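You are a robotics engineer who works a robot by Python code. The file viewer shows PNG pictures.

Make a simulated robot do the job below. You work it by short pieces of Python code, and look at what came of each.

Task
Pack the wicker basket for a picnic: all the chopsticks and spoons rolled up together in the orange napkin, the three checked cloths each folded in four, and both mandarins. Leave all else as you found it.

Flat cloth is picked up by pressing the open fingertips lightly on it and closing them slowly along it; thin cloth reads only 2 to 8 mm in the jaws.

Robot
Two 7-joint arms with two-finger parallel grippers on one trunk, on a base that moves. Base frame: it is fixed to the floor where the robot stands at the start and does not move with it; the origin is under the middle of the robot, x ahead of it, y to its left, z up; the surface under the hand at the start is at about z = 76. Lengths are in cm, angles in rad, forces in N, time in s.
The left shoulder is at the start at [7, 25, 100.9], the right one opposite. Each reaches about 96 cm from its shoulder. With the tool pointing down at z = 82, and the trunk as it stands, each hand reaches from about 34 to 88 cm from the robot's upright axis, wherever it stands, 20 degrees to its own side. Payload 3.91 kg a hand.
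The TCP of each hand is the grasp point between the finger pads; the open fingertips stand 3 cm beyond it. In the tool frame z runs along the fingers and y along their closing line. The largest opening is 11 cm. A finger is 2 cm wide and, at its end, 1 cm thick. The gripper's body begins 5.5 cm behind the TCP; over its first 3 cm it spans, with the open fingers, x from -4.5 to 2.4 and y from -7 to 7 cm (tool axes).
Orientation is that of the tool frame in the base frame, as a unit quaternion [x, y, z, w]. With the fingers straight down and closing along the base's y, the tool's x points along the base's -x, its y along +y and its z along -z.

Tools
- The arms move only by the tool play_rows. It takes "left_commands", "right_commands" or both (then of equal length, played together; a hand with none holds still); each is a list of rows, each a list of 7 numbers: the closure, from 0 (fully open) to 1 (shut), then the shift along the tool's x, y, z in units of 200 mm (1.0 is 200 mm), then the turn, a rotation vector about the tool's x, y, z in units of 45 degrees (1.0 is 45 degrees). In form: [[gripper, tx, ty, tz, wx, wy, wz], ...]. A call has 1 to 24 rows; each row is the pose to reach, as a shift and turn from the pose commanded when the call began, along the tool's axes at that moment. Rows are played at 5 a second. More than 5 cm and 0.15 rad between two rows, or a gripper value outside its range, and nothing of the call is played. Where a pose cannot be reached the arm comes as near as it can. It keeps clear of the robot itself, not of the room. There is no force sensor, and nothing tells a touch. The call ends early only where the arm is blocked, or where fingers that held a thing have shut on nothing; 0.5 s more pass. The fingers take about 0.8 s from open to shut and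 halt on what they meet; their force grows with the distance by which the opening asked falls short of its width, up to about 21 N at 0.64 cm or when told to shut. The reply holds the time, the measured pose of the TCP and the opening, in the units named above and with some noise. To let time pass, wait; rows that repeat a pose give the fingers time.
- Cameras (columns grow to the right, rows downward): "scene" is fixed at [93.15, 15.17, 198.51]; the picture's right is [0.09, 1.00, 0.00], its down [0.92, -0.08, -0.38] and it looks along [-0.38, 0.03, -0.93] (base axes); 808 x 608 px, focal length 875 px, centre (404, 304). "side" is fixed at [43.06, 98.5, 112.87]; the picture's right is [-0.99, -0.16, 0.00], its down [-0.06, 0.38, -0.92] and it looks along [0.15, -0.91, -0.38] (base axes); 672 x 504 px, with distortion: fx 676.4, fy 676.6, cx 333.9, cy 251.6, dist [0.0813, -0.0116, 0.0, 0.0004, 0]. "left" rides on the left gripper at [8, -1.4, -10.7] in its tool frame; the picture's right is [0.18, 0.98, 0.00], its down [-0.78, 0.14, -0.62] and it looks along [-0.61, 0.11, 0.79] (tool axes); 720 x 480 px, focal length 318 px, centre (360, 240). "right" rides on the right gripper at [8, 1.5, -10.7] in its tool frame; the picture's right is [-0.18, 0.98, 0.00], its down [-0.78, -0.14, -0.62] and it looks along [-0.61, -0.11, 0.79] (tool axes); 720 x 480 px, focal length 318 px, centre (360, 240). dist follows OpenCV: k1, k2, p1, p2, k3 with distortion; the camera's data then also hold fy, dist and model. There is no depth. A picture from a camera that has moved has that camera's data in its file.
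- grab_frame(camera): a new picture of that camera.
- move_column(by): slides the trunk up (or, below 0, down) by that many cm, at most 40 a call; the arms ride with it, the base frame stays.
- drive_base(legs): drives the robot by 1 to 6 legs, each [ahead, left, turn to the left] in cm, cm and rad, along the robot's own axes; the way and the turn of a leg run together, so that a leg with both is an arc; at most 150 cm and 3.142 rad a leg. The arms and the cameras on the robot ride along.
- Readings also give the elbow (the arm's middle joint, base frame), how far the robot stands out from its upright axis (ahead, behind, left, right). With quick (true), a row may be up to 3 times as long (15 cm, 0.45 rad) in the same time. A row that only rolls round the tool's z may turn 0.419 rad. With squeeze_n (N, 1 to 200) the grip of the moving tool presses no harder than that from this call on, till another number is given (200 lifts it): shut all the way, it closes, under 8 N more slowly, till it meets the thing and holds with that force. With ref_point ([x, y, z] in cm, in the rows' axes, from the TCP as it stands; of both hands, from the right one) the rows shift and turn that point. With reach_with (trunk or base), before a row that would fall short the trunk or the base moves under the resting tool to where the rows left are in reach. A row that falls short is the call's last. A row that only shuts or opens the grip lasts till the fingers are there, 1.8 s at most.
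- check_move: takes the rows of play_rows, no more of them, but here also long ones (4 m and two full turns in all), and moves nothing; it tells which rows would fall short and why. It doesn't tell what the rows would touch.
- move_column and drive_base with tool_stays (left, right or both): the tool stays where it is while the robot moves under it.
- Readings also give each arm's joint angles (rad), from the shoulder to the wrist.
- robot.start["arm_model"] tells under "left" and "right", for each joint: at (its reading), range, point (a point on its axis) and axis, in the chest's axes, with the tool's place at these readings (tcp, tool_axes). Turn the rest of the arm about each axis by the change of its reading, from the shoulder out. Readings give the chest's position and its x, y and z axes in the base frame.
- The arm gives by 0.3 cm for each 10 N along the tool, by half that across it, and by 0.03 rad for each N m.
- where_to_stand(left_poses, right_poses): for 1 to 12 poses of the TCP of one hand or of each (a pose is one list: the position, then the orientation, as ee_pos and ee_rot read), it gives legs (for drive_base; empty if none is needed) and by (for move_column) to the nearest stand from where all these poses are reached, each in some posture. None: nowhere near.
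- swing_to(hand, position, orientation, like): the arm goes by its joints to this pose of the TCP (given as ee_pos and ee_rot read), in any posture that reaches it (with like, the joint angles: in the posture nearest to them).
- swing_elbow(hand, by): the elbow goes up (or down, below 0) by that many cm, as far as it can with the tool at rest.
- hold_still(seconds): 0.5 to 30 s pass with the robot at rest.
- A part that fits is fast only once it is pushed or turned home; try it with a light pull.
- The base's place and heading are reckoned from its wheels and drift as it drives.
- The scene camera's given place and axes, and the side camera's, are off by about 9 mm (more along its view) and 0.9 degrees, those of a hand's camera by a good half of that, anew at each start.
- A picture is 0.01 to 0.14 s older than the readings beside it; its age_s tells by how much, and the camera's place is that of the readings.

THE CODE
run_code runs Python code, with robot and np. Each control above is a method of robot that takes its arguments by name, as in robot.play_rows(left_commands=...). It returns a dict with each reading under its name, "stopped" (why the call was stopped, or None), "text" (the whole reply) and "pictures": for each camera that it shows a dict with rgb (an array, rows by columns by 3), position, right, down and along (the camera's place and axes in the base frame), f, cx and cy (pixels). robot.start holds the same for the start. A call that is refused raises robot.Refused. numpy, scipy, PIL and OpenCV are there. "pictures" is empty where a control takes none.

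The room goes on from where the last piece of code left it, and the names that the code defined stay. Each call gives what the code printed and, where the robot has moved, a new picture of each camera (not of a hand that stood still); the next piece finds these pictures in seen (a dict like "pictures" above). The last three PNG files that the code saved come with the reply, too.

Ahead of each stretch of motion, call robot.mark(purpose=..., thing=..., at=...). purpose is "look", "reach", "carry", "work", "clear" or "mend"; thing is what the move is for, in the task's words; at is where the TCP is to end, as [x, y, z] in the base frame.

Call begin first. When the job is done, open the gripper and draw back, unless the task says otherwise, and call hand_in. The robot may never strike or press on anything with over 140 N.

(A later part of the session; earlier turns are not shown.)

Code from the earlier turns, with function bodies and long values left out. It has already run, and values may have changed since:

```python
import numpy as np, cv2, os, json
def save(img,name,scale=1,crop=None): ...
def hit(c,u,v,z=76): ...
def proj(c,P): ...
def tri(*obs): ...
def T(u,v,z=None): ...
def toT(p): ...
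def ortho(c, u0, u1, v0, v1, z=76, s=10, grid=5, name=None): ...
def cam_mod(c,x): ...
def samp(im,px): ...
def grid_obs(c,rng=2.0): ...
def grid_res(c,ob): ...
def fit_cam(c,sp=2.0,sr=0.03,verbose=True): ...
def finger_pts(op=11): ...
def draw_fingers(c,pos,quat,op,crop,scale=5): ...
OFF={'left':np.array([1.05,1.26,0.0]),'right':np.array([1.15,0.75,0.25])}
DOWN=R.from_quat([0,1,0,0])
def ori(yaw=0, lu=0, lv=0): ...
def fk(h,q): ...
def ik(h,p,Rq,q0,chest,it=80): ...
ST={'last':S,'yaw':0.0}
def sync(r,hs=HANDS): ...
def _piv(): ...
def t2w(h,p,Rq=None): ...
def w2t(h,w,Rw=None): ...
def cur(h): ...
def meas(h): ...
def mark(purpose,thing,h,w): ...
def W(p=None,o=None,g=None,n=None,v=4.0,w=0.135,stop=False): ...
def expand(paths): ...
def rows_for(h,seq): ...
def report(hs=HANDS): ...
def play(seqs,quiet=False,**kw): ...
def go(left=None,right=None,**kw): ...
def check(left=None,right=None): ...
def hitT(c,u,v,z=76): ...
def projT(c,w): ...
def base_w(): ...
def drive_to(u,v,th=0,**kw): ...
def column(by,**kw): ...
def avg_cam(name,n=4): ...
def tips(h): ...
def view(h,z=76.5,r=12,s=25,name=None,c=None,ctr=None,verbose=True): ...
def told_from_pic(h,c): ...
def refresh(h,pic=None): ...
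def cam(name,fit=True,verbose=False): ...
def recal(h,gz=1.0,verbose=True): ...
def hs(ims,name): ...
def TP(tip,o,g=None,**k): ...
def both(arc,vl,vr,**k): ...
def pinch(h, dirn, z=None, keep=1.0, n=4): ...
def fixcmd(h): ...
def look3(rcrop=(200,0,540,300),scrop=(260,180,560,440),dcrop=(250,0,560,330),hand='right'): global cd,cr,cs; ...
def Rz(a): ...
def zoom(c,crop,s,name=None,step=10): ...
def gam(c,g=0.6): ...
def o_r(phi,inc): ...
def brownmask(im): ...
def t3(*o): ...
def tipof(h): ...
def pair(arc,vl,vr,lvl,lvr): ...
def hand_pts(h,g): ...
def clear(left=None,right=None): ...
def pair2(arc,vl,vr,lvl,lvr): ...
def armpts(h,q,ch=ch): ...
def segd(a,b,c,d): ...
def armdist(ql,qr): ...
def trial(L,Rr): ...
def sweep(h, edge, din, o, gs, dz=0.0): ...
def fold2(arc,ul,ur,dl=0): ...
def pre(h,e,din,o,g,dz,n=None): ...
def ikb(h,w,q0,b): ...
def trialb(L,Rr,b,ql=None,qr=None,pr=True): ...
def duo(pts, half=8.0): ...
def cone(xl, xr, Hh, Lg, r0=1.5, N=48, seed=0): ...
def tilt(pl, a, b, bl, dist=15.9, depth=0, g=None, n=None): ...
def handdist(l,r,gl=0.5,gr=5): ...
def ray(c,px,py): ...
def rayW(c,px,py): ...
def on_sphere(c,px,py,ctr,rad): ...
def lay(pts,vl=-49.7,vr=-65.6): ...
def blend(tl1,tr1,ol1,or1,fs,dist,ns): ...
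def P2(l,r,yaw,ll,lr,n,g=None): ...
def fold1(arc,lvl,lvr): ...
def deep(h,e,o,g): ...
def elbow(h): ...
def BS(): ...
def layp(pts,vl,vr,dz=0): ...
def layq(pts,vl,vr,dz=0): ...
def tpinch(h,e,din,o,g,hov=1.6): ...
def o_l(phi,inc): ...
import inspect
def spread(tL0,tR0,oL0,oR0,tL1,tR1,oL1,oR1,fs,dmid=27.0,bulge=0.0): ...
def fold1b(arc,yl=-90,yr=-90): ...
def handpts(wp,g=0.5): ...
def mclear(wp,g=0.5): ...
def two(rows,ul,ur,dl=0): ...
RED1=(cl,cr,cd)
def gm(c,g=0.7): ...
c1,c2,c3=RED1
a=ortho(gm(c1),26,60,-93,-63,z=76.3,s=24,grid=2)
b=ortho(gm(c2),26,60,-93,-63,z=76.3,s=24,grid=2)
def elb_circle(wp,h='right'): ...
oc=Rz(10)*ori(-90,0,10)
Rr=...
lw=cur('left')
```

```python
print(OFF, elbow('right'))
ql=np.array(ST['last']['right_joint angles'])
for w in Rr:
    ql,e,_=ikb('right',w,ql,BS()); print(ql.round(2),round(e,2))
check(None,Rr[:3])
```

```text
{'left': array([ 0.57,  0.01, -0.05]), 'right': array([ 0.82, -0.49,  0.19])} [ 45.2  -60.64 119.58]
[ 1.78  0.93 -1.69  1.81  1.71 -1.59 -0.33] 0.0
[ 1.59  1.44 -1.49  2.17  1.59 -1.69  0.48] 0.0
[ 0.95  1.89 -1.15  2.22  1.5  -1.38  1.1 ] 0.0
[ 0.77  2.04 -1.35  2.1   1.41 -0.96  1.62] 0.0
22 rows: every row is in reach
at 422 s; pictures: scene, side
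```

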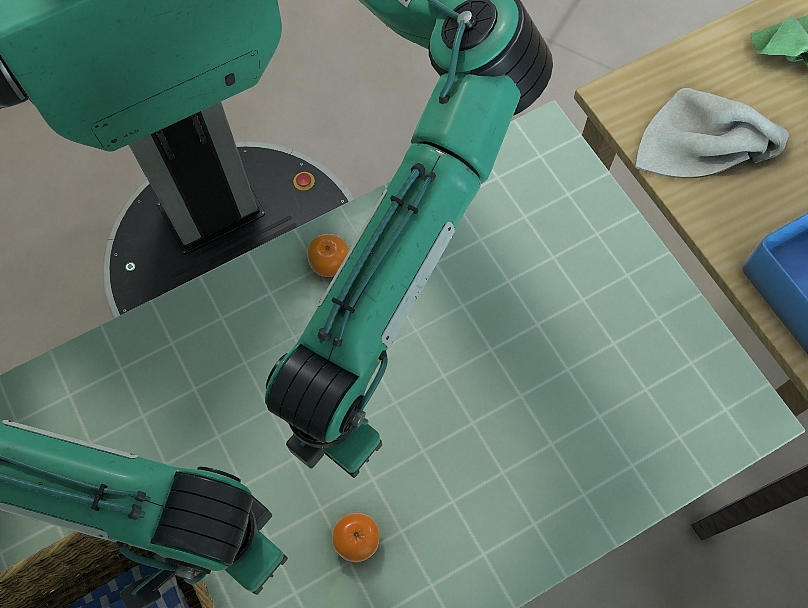

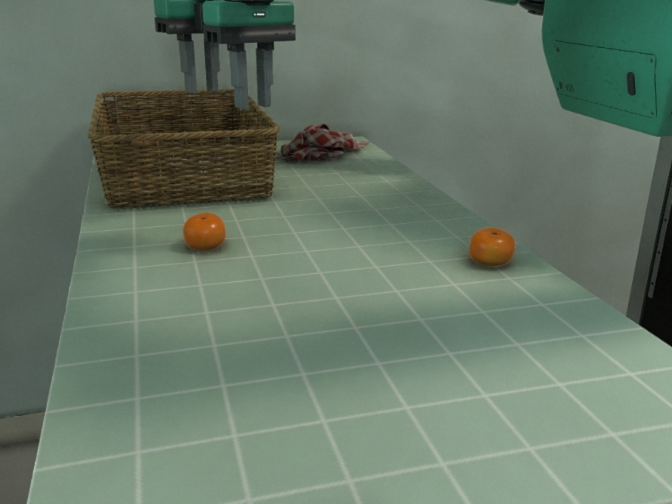

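```python
L=[TP([67,-15,96.5],ori(-95,6),3.0),TP([66.5,-9,95],ori(-135,18),3.6),TP([66,-4,93],ori(-175,32),4.0)]
trialb(L,Rr[:3],BS()); clear(L,None)
mark('reach','red checked cloth','right',Rr[-1]['p'])
r=go(L,Rr[:3]); print(elbow('right'))
cr=recal('right'); cr=avg_cam('right',3)
save(gm(cr)['rgb'],'b.png',2)
ortho(gm(cr),24,58,-94,-62,z=76.3,s=28,grid=2,name='a.png')
```

```text
[ 67. -15.  99.] eL 0.0 eR 0.0 d 32.0 q2,q4 L [0.24 1.27] R [0.93 1.81] elb [ 48.  15. 119.] [ 35. -74. 118.]
   [67. -9. 98.] eL 0.0 eR 0.0 d 55.6 q2,q4 L [0.3  1.18] R [1.44 2.17] elb [ 47.  17. 117.] [ 18. -82. 113.]
   [68. -4. 96.] eL 0.0 eR 0.0 d 75.7 q2,q4 L [0.3 1. ] R [1.89 2.22] elb [ 48.  17. 115.] [  2. -82. 120.]
left tips over table 16.3 body 22.6 mandarin 16.2 basket 24.0
t 427.5 rows 22
left at [67.74 -4.03 95.47] err [ 0.15 -0.03 -0.07] rot err 0.004 open 3.93 q [ 1.64  0.3  -1.75  1.    2.07 -1.9  -2.33]
right at [ 36.22 -72.75  91.88] err [ 0.22 -0.12 -0.1 ] rot err 0.003 open 3.93 q [ 1.9   1.88 -1.89  2.23  1.37 -1.67  1.06]
[  0.78 -81.85 109.19]
n 36 med 0.06 dpos(T) [-0.61 -0.46 -0.  ] drot deg [-0.58  0.23 -0.28]
right tcp by grid [ 35.5  -73.39  91.98] minus believed [-0.69 -0.59  0.06]
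at 427 s; pictures: scene, right, left, side, b.png, a.png
```

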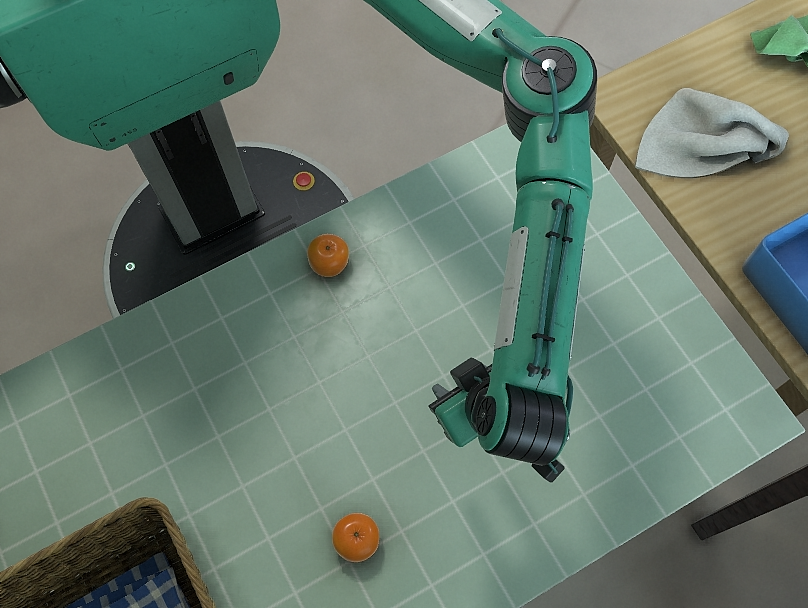

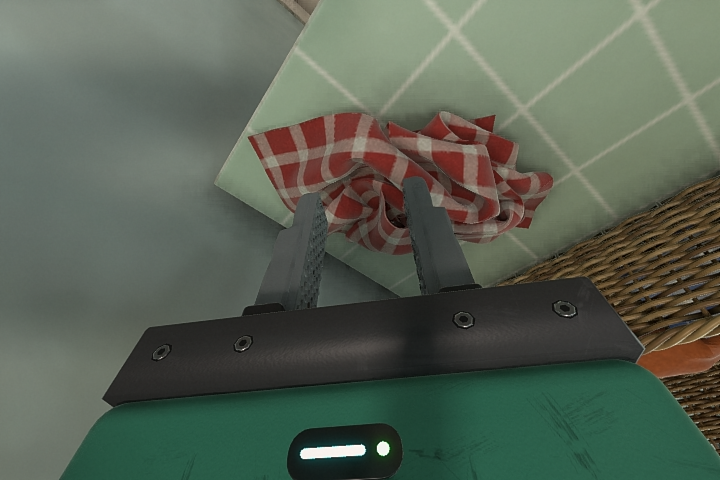

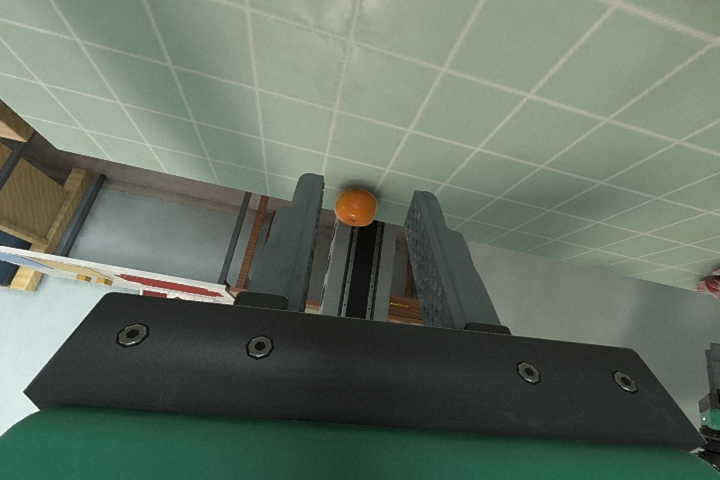

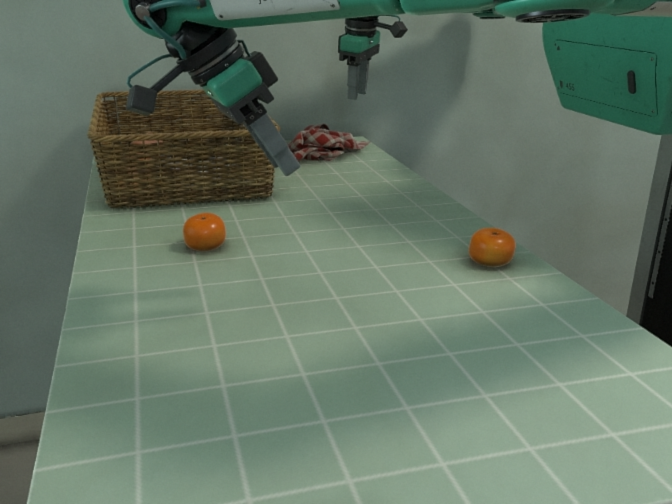

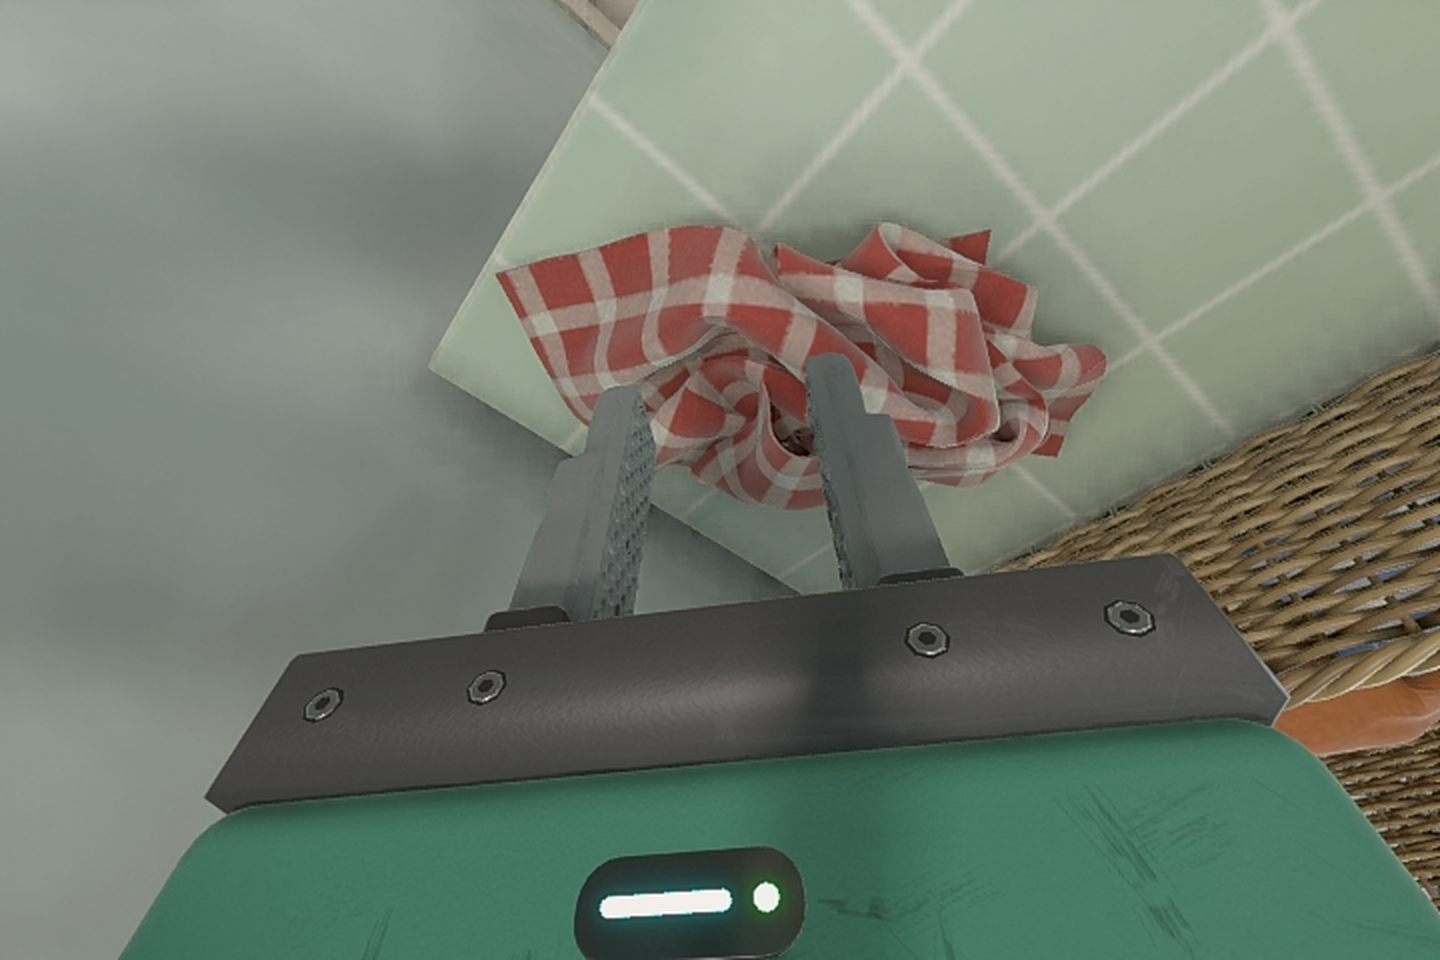

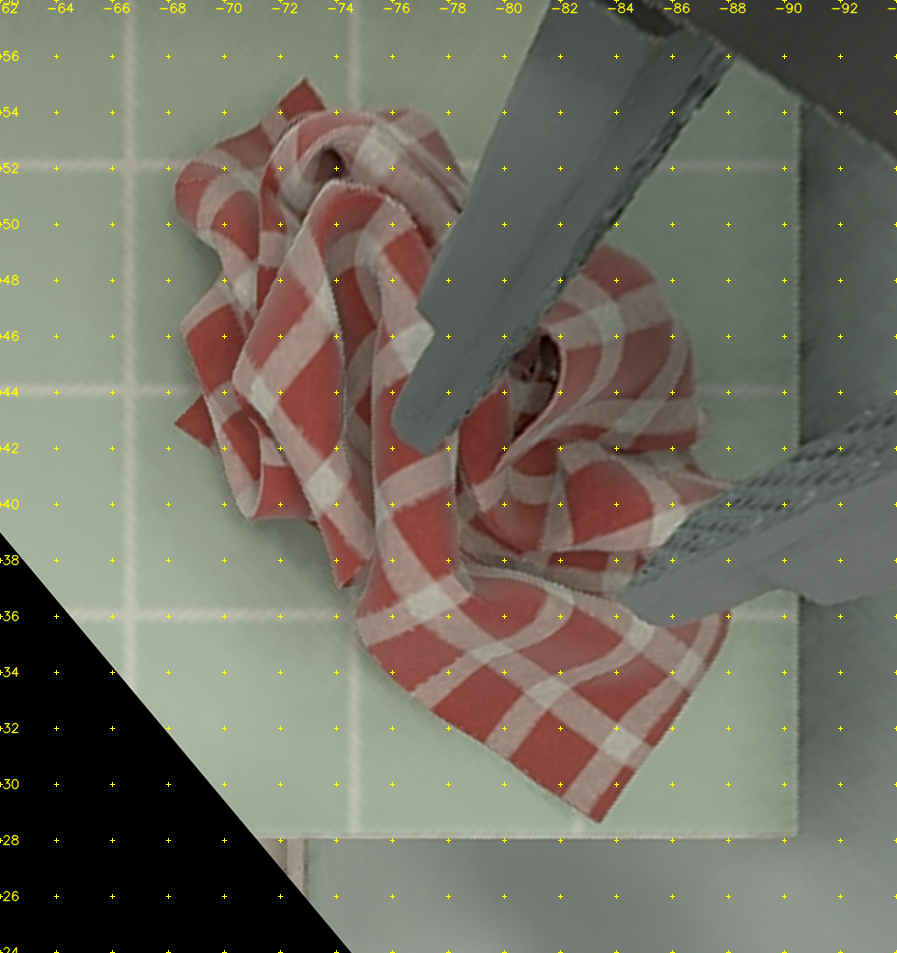

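```python
oc=Rz(11)*ori(-90,0,4); dinc=(np.cos(np.radians(11)),np.sin(np.radians(11)))
ec=np.array([32.5,-82.6,76.08])
Rr=[TP([32.0,-80,84],Rz(11)*ori(-75,0,5),4.3)]+sweep('right',ec,dinc,oc,[(4.4,3)],3.2)
lw=cur('left'); trialb([W(lw[0],lw[1])]*2,Rr,BS())
mark('reach','red checked cloth','right',Rr[-1]['p'])
r=go(None,Rr); print(elbow('right'))
cr=recal('right'); c0=cr; cr=avg_cam('right',3)
view('right',z=76.2,r=7,s=50,c=gm(cr),name='a.png'); save(gm(cr)['rgb'],'b.png',2)
```

```text
[68. -4. 96.] eL 0.0 eR 0.0 d 84.2 q2,q4 L [0.3  0.99] R [1.99 2.1 ] elb [ 47.  17. 115.] [ -3. -81. 120.]
   [68. -4. 96.] eL 0.0 eR 0.0 d 87.8 q2,q4 L [0.3  0.99] R [1.98 2.01] elb [ 47.  17. 115.] [  0. -81. 123.]
t 429.3 rows 7
right at [ 30.43 -82.88  82.07] err [ 0.13 -0.07 -0.2 ] rot err 0.003 open 4.22 q [ 1.88  2.06 -2.07  2.01  1.27 -1.42  1.4 ]
[ -6.67 -79.95 106.84]
no grid
at 429 s; pictures: scene, right, side, a.png, b.png
```

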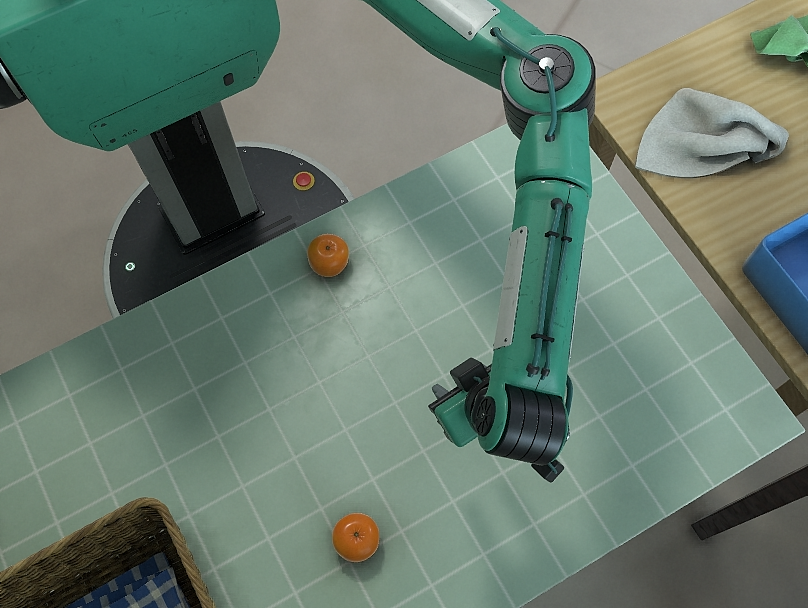

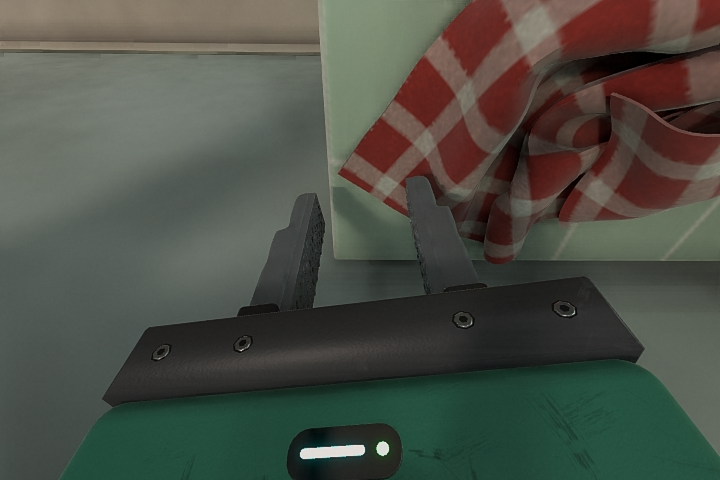

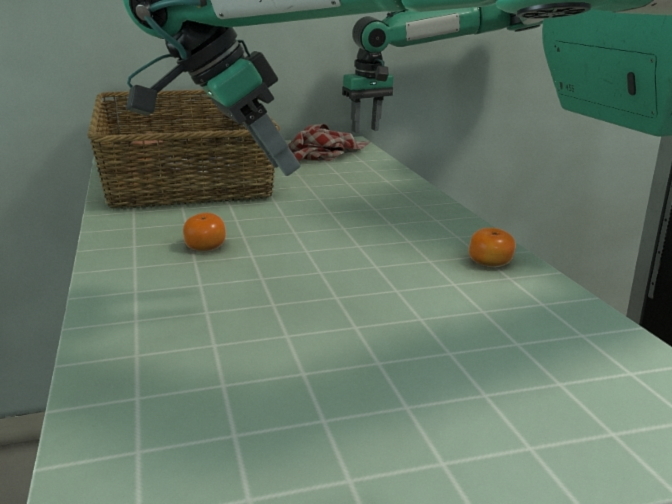

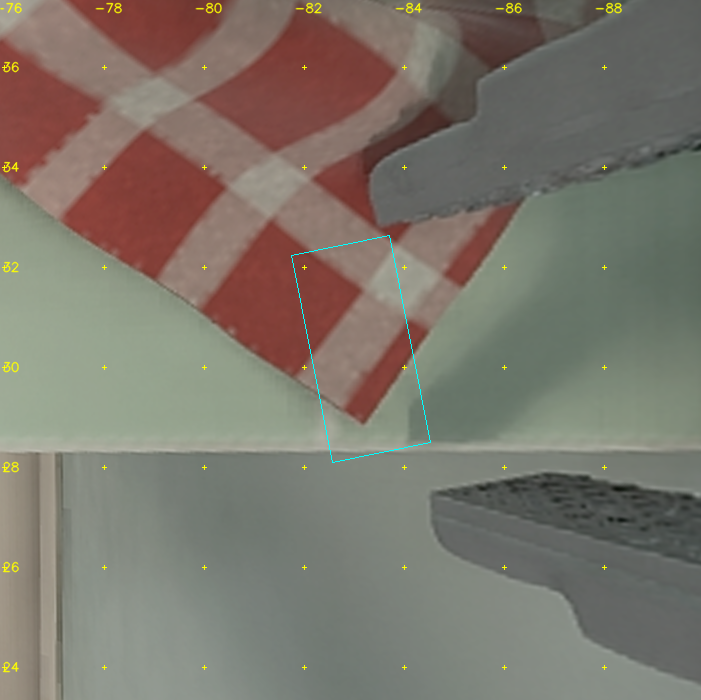

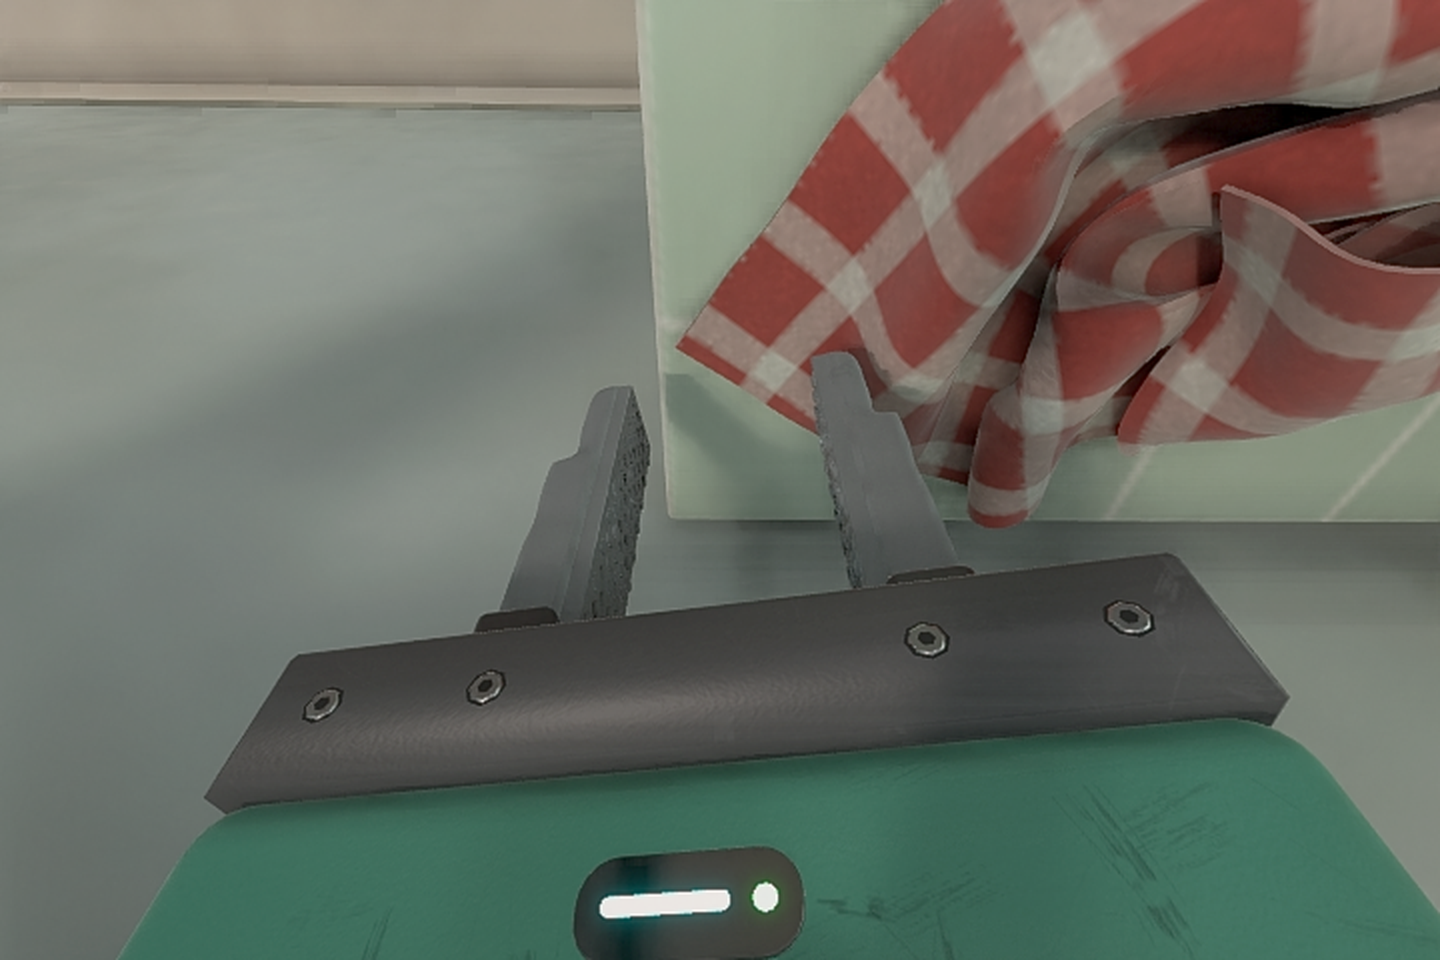

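```python
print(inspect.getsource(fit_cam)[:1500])
hs([zoom(gm(cr),(310,150,370,270),6),zoom(gm(cr),(540,190,720,280),6)],'a.png')
for nm,px in [('corner',(334,259.5)),('edge top',(318.5,5)),('l1',(555,259)),('l1b',(573,222)),('l2',(662.5,259.5)),('l2b',(715,200)),('lv',(333,163))]:
    print(nm,hitT(cr,*px,76))
print(hitT(c1,191,254.5,76))
```

```text
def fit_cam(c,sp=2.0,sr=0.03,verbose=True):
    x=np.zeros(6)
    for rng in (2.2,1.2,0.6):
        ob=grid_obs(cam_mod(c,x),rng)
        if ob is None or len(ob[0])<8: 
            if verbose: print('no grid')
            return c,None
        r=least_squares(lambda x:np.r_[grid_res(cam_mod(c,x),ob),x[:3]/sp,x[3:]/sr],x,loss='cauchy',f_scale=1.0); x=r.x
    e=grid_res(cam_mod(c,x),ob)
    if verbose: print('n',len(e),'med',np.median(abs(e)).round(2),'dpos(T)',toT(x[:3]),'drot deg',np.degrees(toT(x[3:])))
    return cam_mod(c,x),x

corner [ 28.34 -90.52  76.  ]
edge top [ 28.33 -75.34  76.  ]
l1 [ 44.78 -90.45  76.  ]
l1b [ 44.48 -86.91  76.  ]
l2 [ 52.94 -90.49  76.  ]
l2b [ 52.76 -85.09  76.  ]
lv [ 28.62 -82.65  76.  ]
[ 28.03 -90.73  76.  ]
at 429 s; pictures: a.png
```

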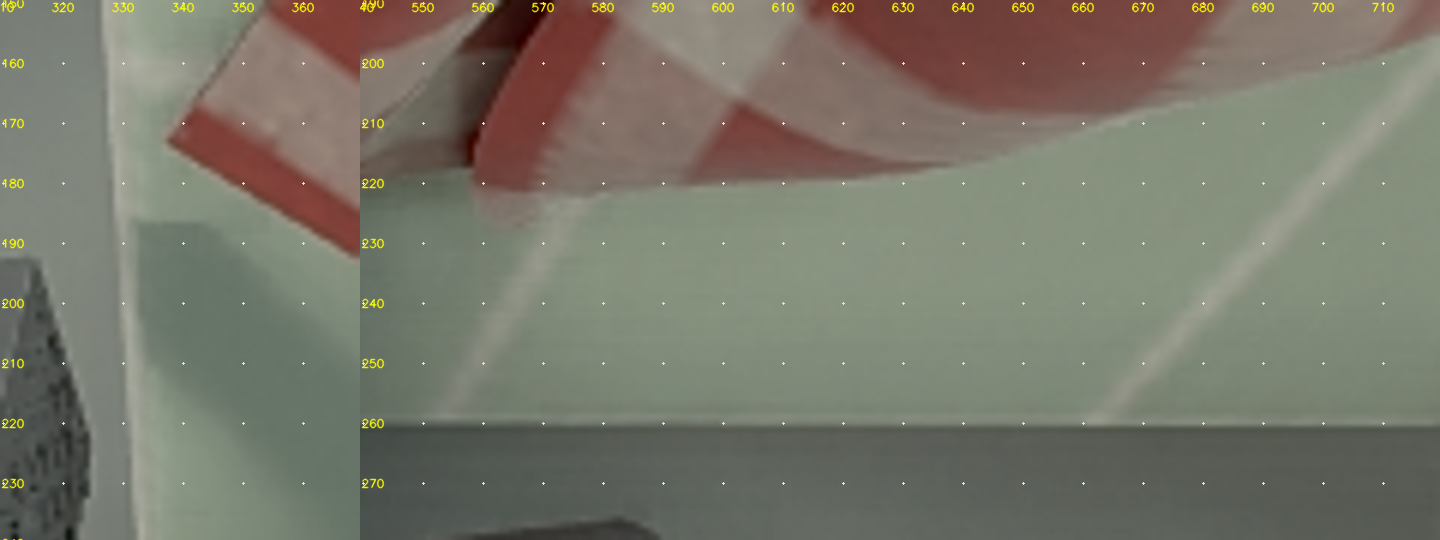

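```python
ec=np.array([32.65,-82.45,76.18])
Rr=sweep('right',ec,dinc,oc,[(4.25,1)],1.5)+sweep('right',ec,dinc,oc,[(4.25,2),(0.6,6)])+sweep('right',ec,dinc,oc,[(0,1)],0.05)+sweep('right',ec,dinc,oc,[(0,2)],0.35)+sweep('right',ec,dinc,oc,[(0,2)],1.5)
mark('reach','red checked cloth','right',Rr[-1]['p'])
r=go(None,Rr); print(elbow('right'))
cr=avg_cam('right',3); cd=avg_cam('side',3)
zoom(gm(cr),(260,80,480,300),5,'a.png'); zoom(gm(cd),(270,90,400,180),9,'b.png')
```

```text
t 437.4 rows 14
right at [ 32.57 -82.39  80.53] err [ 0.18 -0.1  -0.14] rot err 0.005 open 0.26 q [ 1.88  1.99 -2.13  1.98  1.27 -1.36  1.45]
[ -4.2  -81.   107.45]
at 437 s; pictures: scene, right, side, a.png, b.png
```

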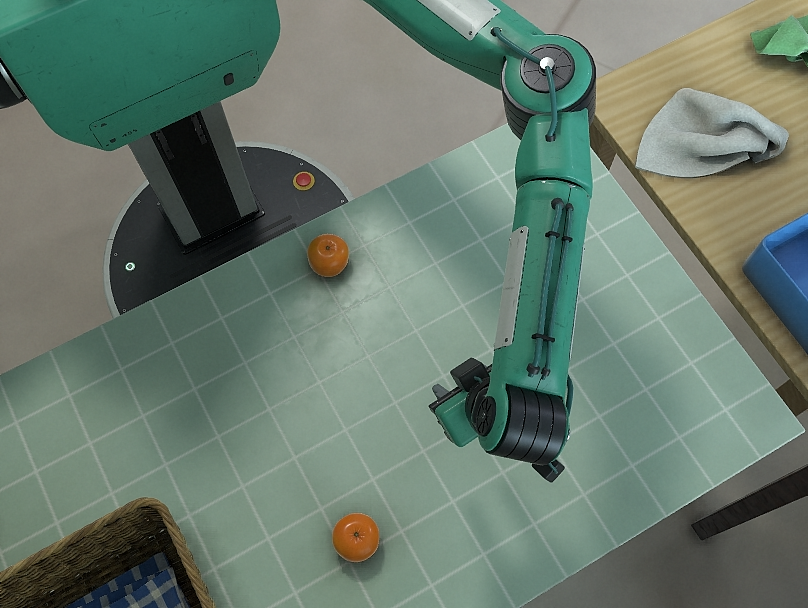

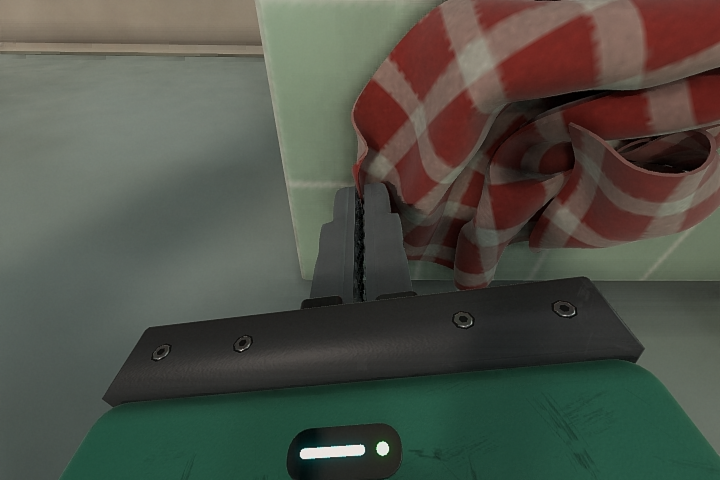

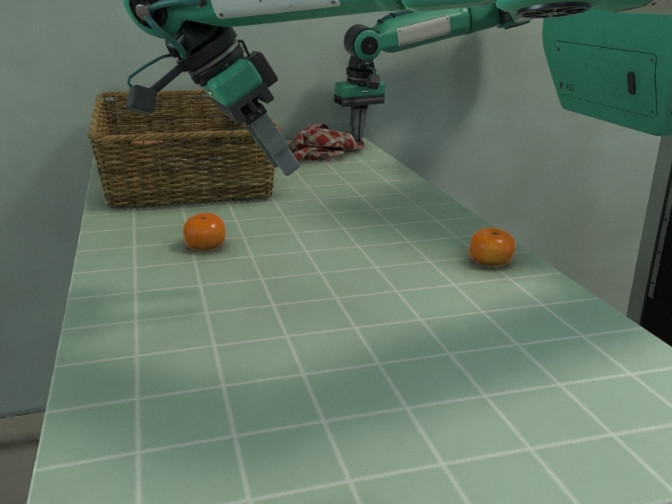

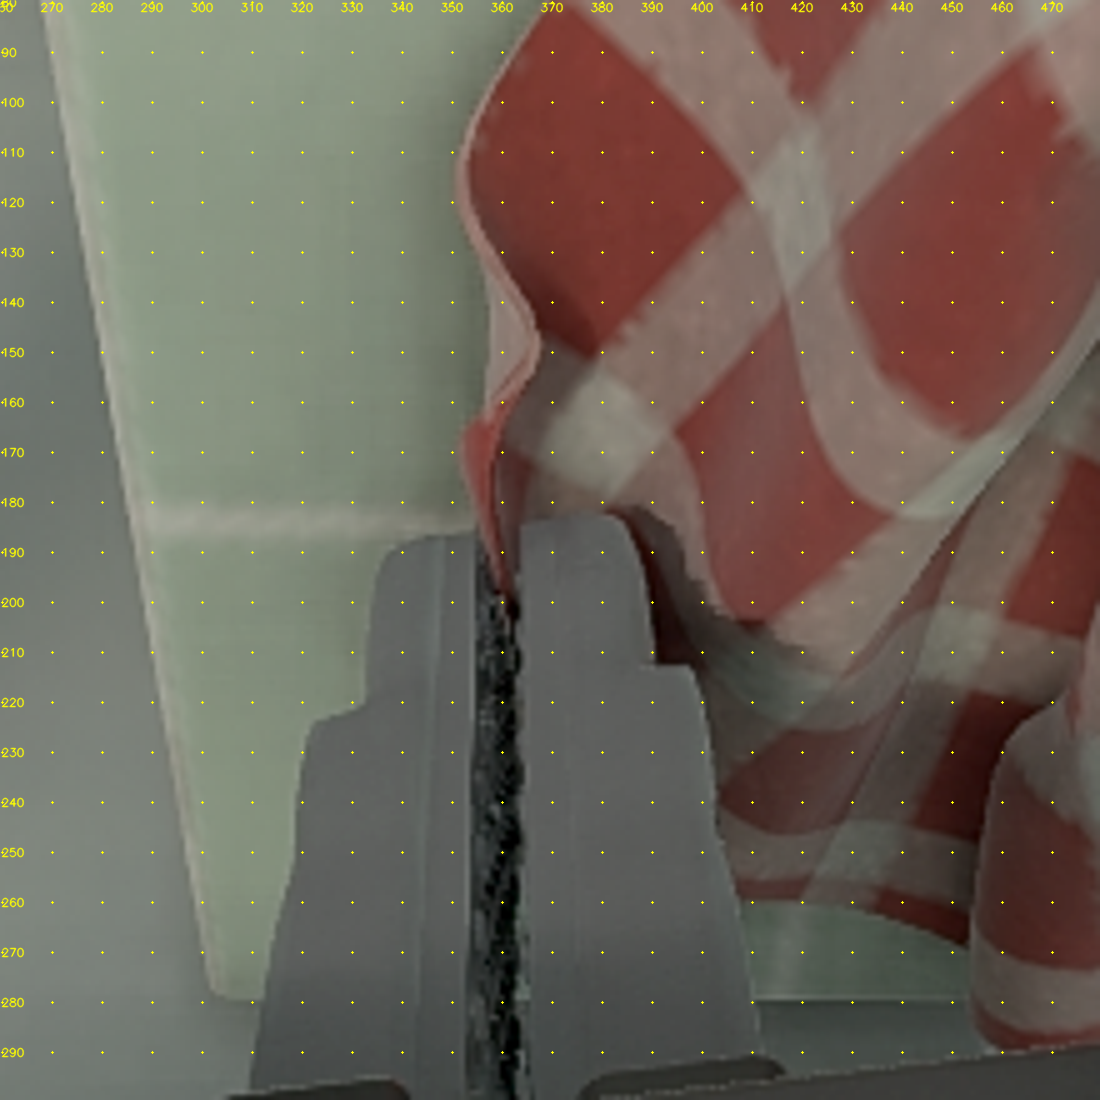

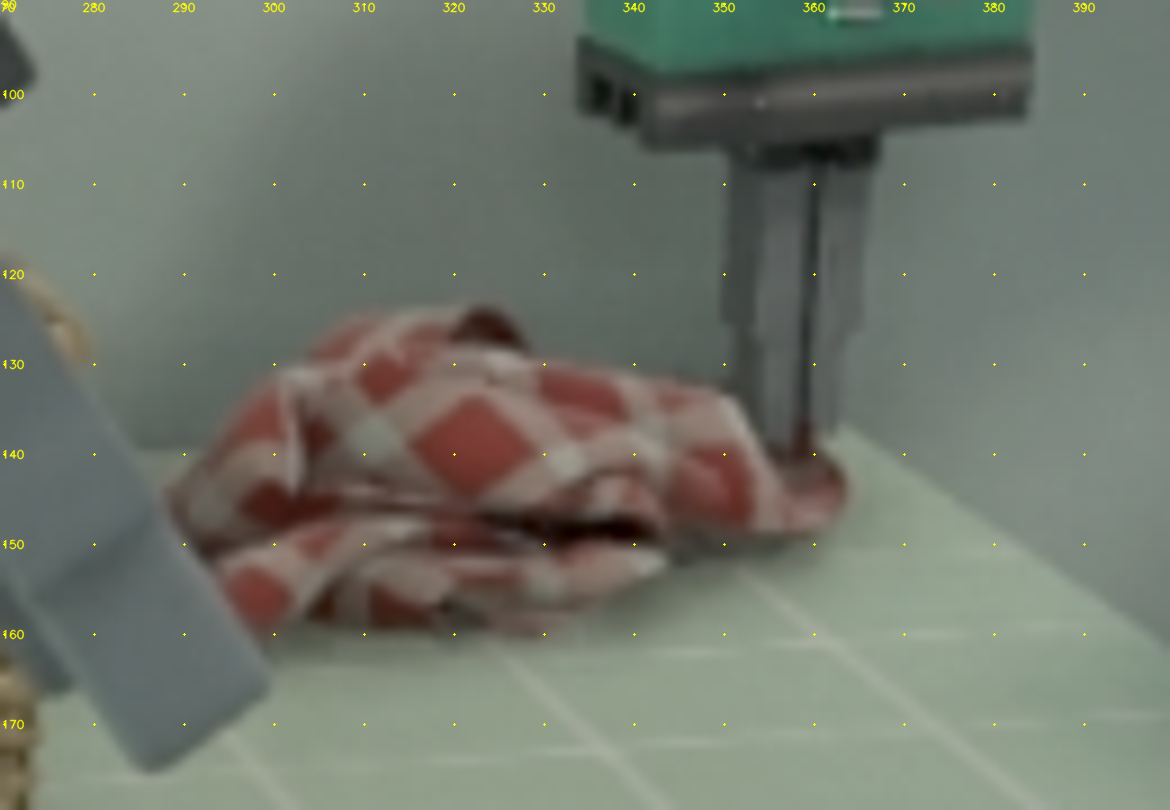

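```python
Rr=[TP([34,-80.5,84],Rz(11)*ori(-90,0,3),n=3),TP([38,-76,96],ori(-78,-3,2),n=4),TP([42,-68,112],ori(-76,-8,0),n=5),TP([45,-55,128],ori(-74,-14,0),n=6)]
lw=cur('left'); trialb([W(lw[0],lw[1])]*4,Rr,BS())
check(None,Rr)
```

```text
[68. -4. 96.] eL 0.0 eR 0.0 d 84.3 q2,q4 L [0.3  0.99] R [1.93 2.03] elb [ 47.  17. 115.] [ -1. -82. 119.]
   [68. -4. 96.] eL 0.0 eR 0.0 d 79.4 q2,q4 L [0.3  0.99] R [1.97 2.08] elb [ 47.  17. 115.] [  1. -81. 123.]
   [68. -4. 96.] eL 0.0 eR 0.0 d 73.9 q2,q4 L [0.3  0.99] R [2.07 2.04] elb [ 47.  17. 115.] [  4. -79. 130.]
   [68. -4. 96.] eL 0.0 eR 0.0 d 67.1 q2,q4 L [0.3  0.99] R [2.21 1.87] elb [ 47.  17. 115.] [ 11. -75. 137.]
18 rows: every row is in reach
at 437 s; pictures: scene, side
```

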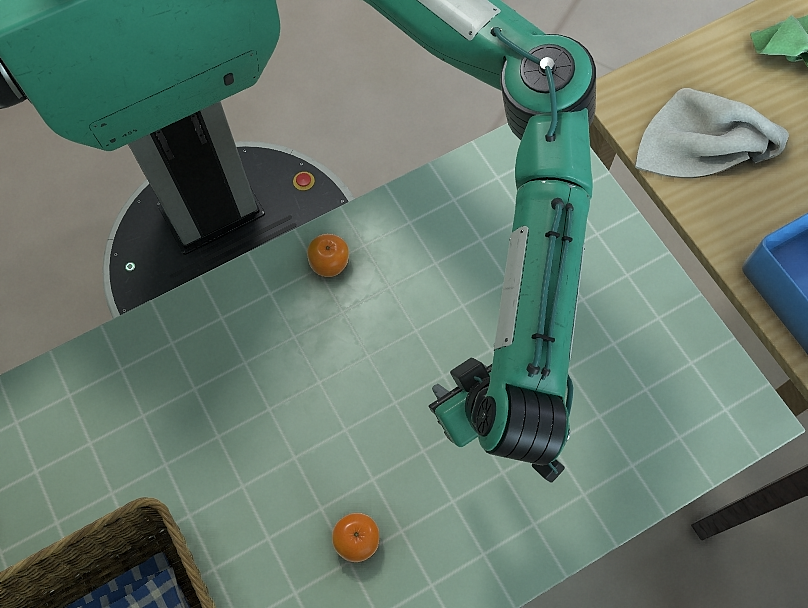

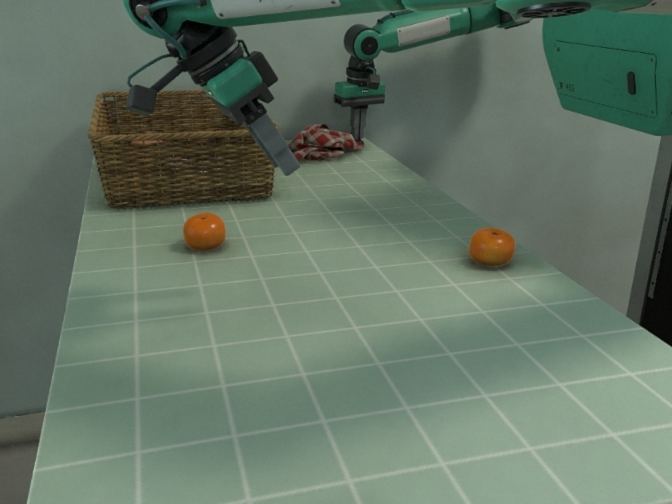

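```python
Rr=[TP([34,-80.5,84],Rz(11)*ori(-90,0,3),n=3),TP([38,-76,96],ori(-78,-3,2),n=4),TP([42,-69,112],ori(-76,-8,0),n=5),TP([44.5,-58,125],ori(-74,-13,0),n=5),TP([46,-42,128],ori(-72,-16,0),n=5)]
mark('carry','red checked cloth','right',Rr[-1]['p'])
r=go(None,Rr); print(elbow('right'))
cr=recal('right')
cs=avg_cam('scene',2); cd=avg_cam('side',2); cl=avg_cam('left',2); cr=avg_cam('right',2)
save(gm(cr)['rgb'],'b.png',2); zoom(gm(cd),(270,0,450,220),5,'a.png',step=20); zoom(gm(cs),(0,200,300,480),3,'c.png',step=20)
```

```text
t 442.4 rows 22
right at [ 45.34 -42.13 130.74] err [ 0.17 -0.13 -0.14] rot err 0.007 open 0.26 q [ 2.44  0.88 -1.57  1.92  2.1  -1.86  2.39]
[ 26.75 -73.03 133.66]
n 188 med 0.04 dpos(T) [0.45 0.95 0.78] drot deg [ 0.18 -0.3  -0.19]
right tcp by grid [ 45.78 -41.23 131.56] minus believed [0.48 0.97 0.77]
at 443 s; pictures: scene, right, side, b.png, a.png, c.png
```

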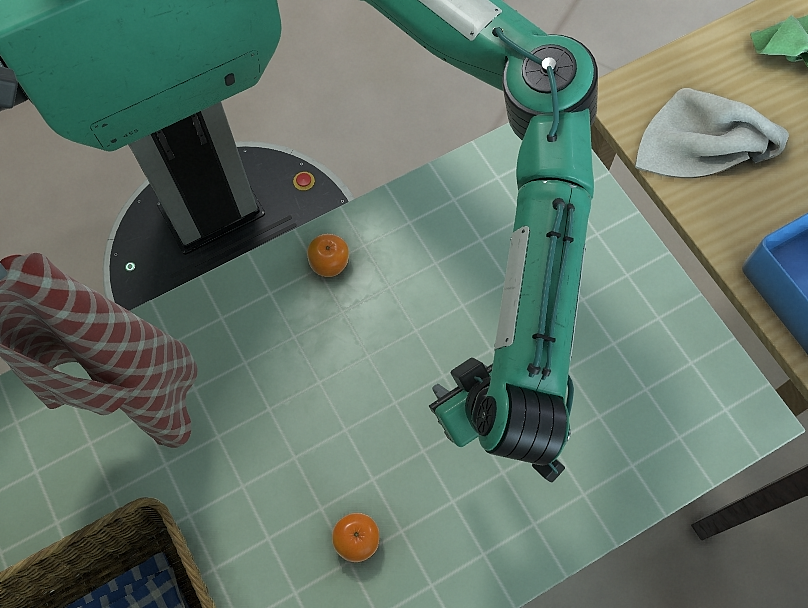

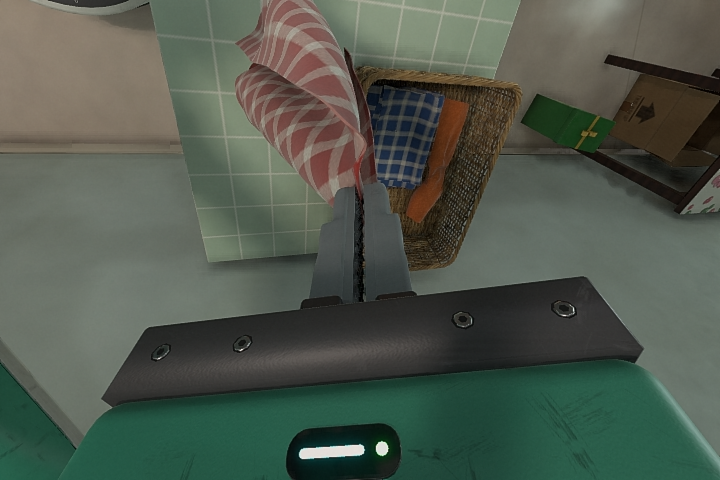

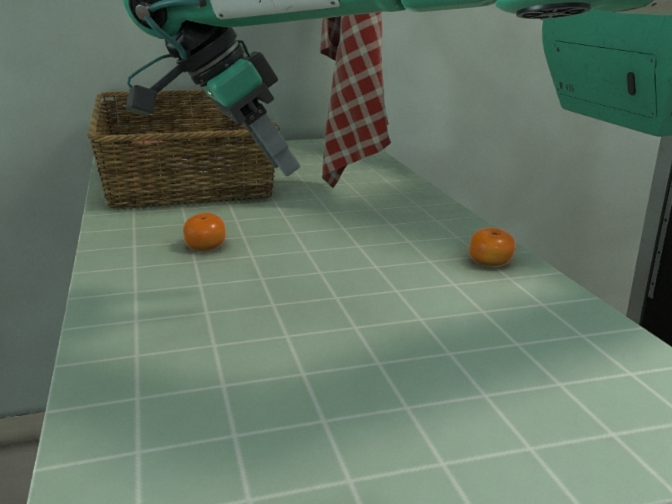

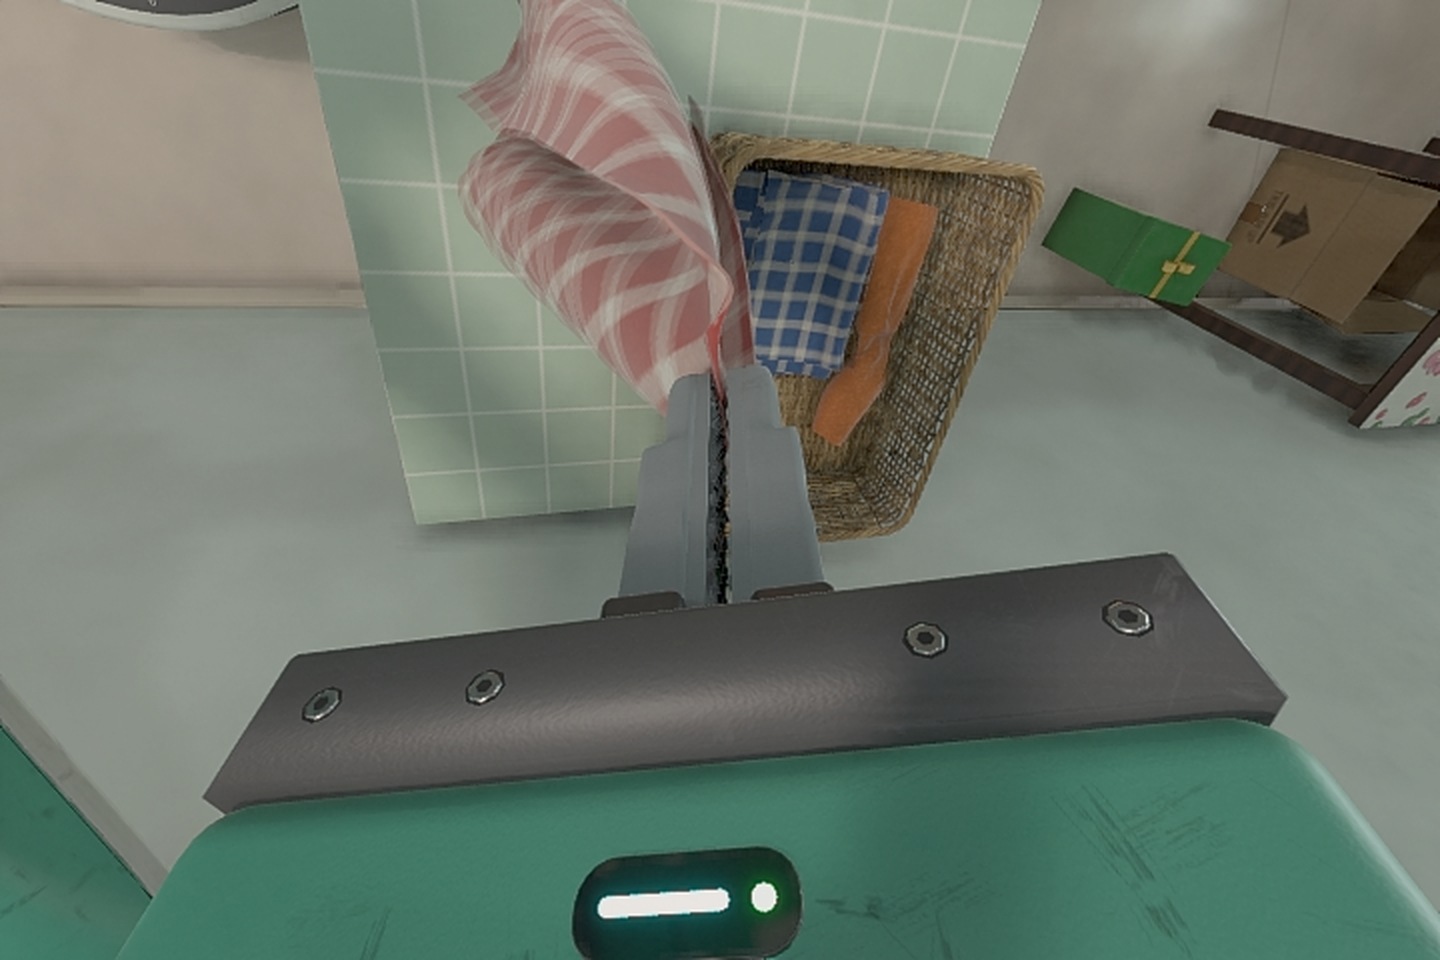

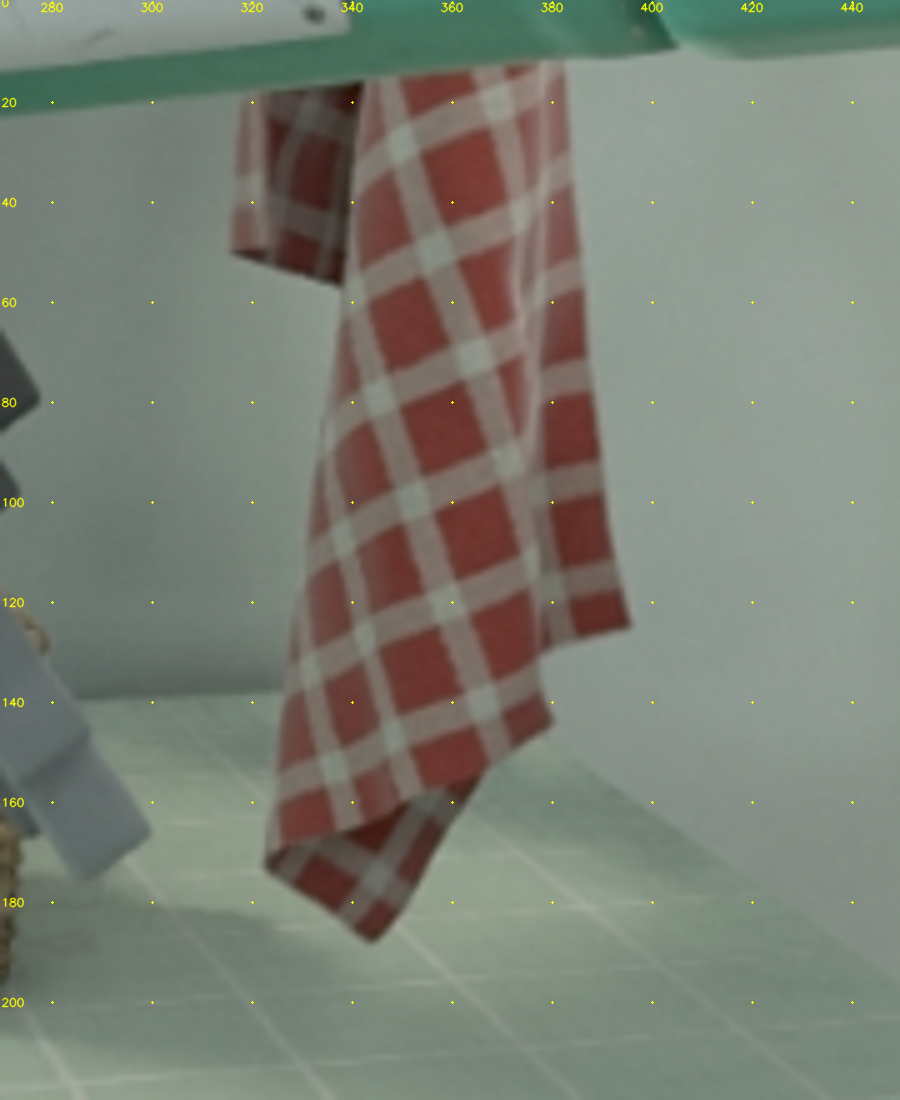

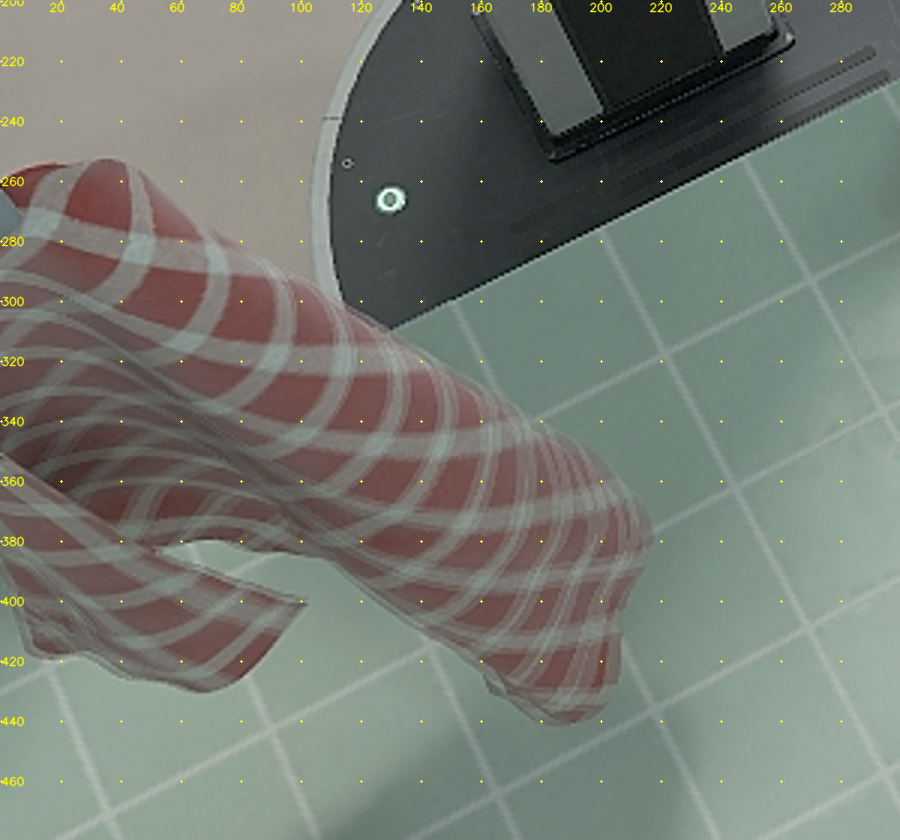

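```python
cs=avg_cam('scene',3); cd=avg_cam('side',3); cr=avg_cam('right',3)
hs([zoom(gm(cs),(0,340,130,450),7),zoom(gm(cd),(300,0,370,110),7)],'a.png')
zoom(gm(cr),(215,0,400,210),5,'b.png')
print(ST['last']['time_s'])
```

```text
442.4
at 447 s; pictures: a.png, b.png
```

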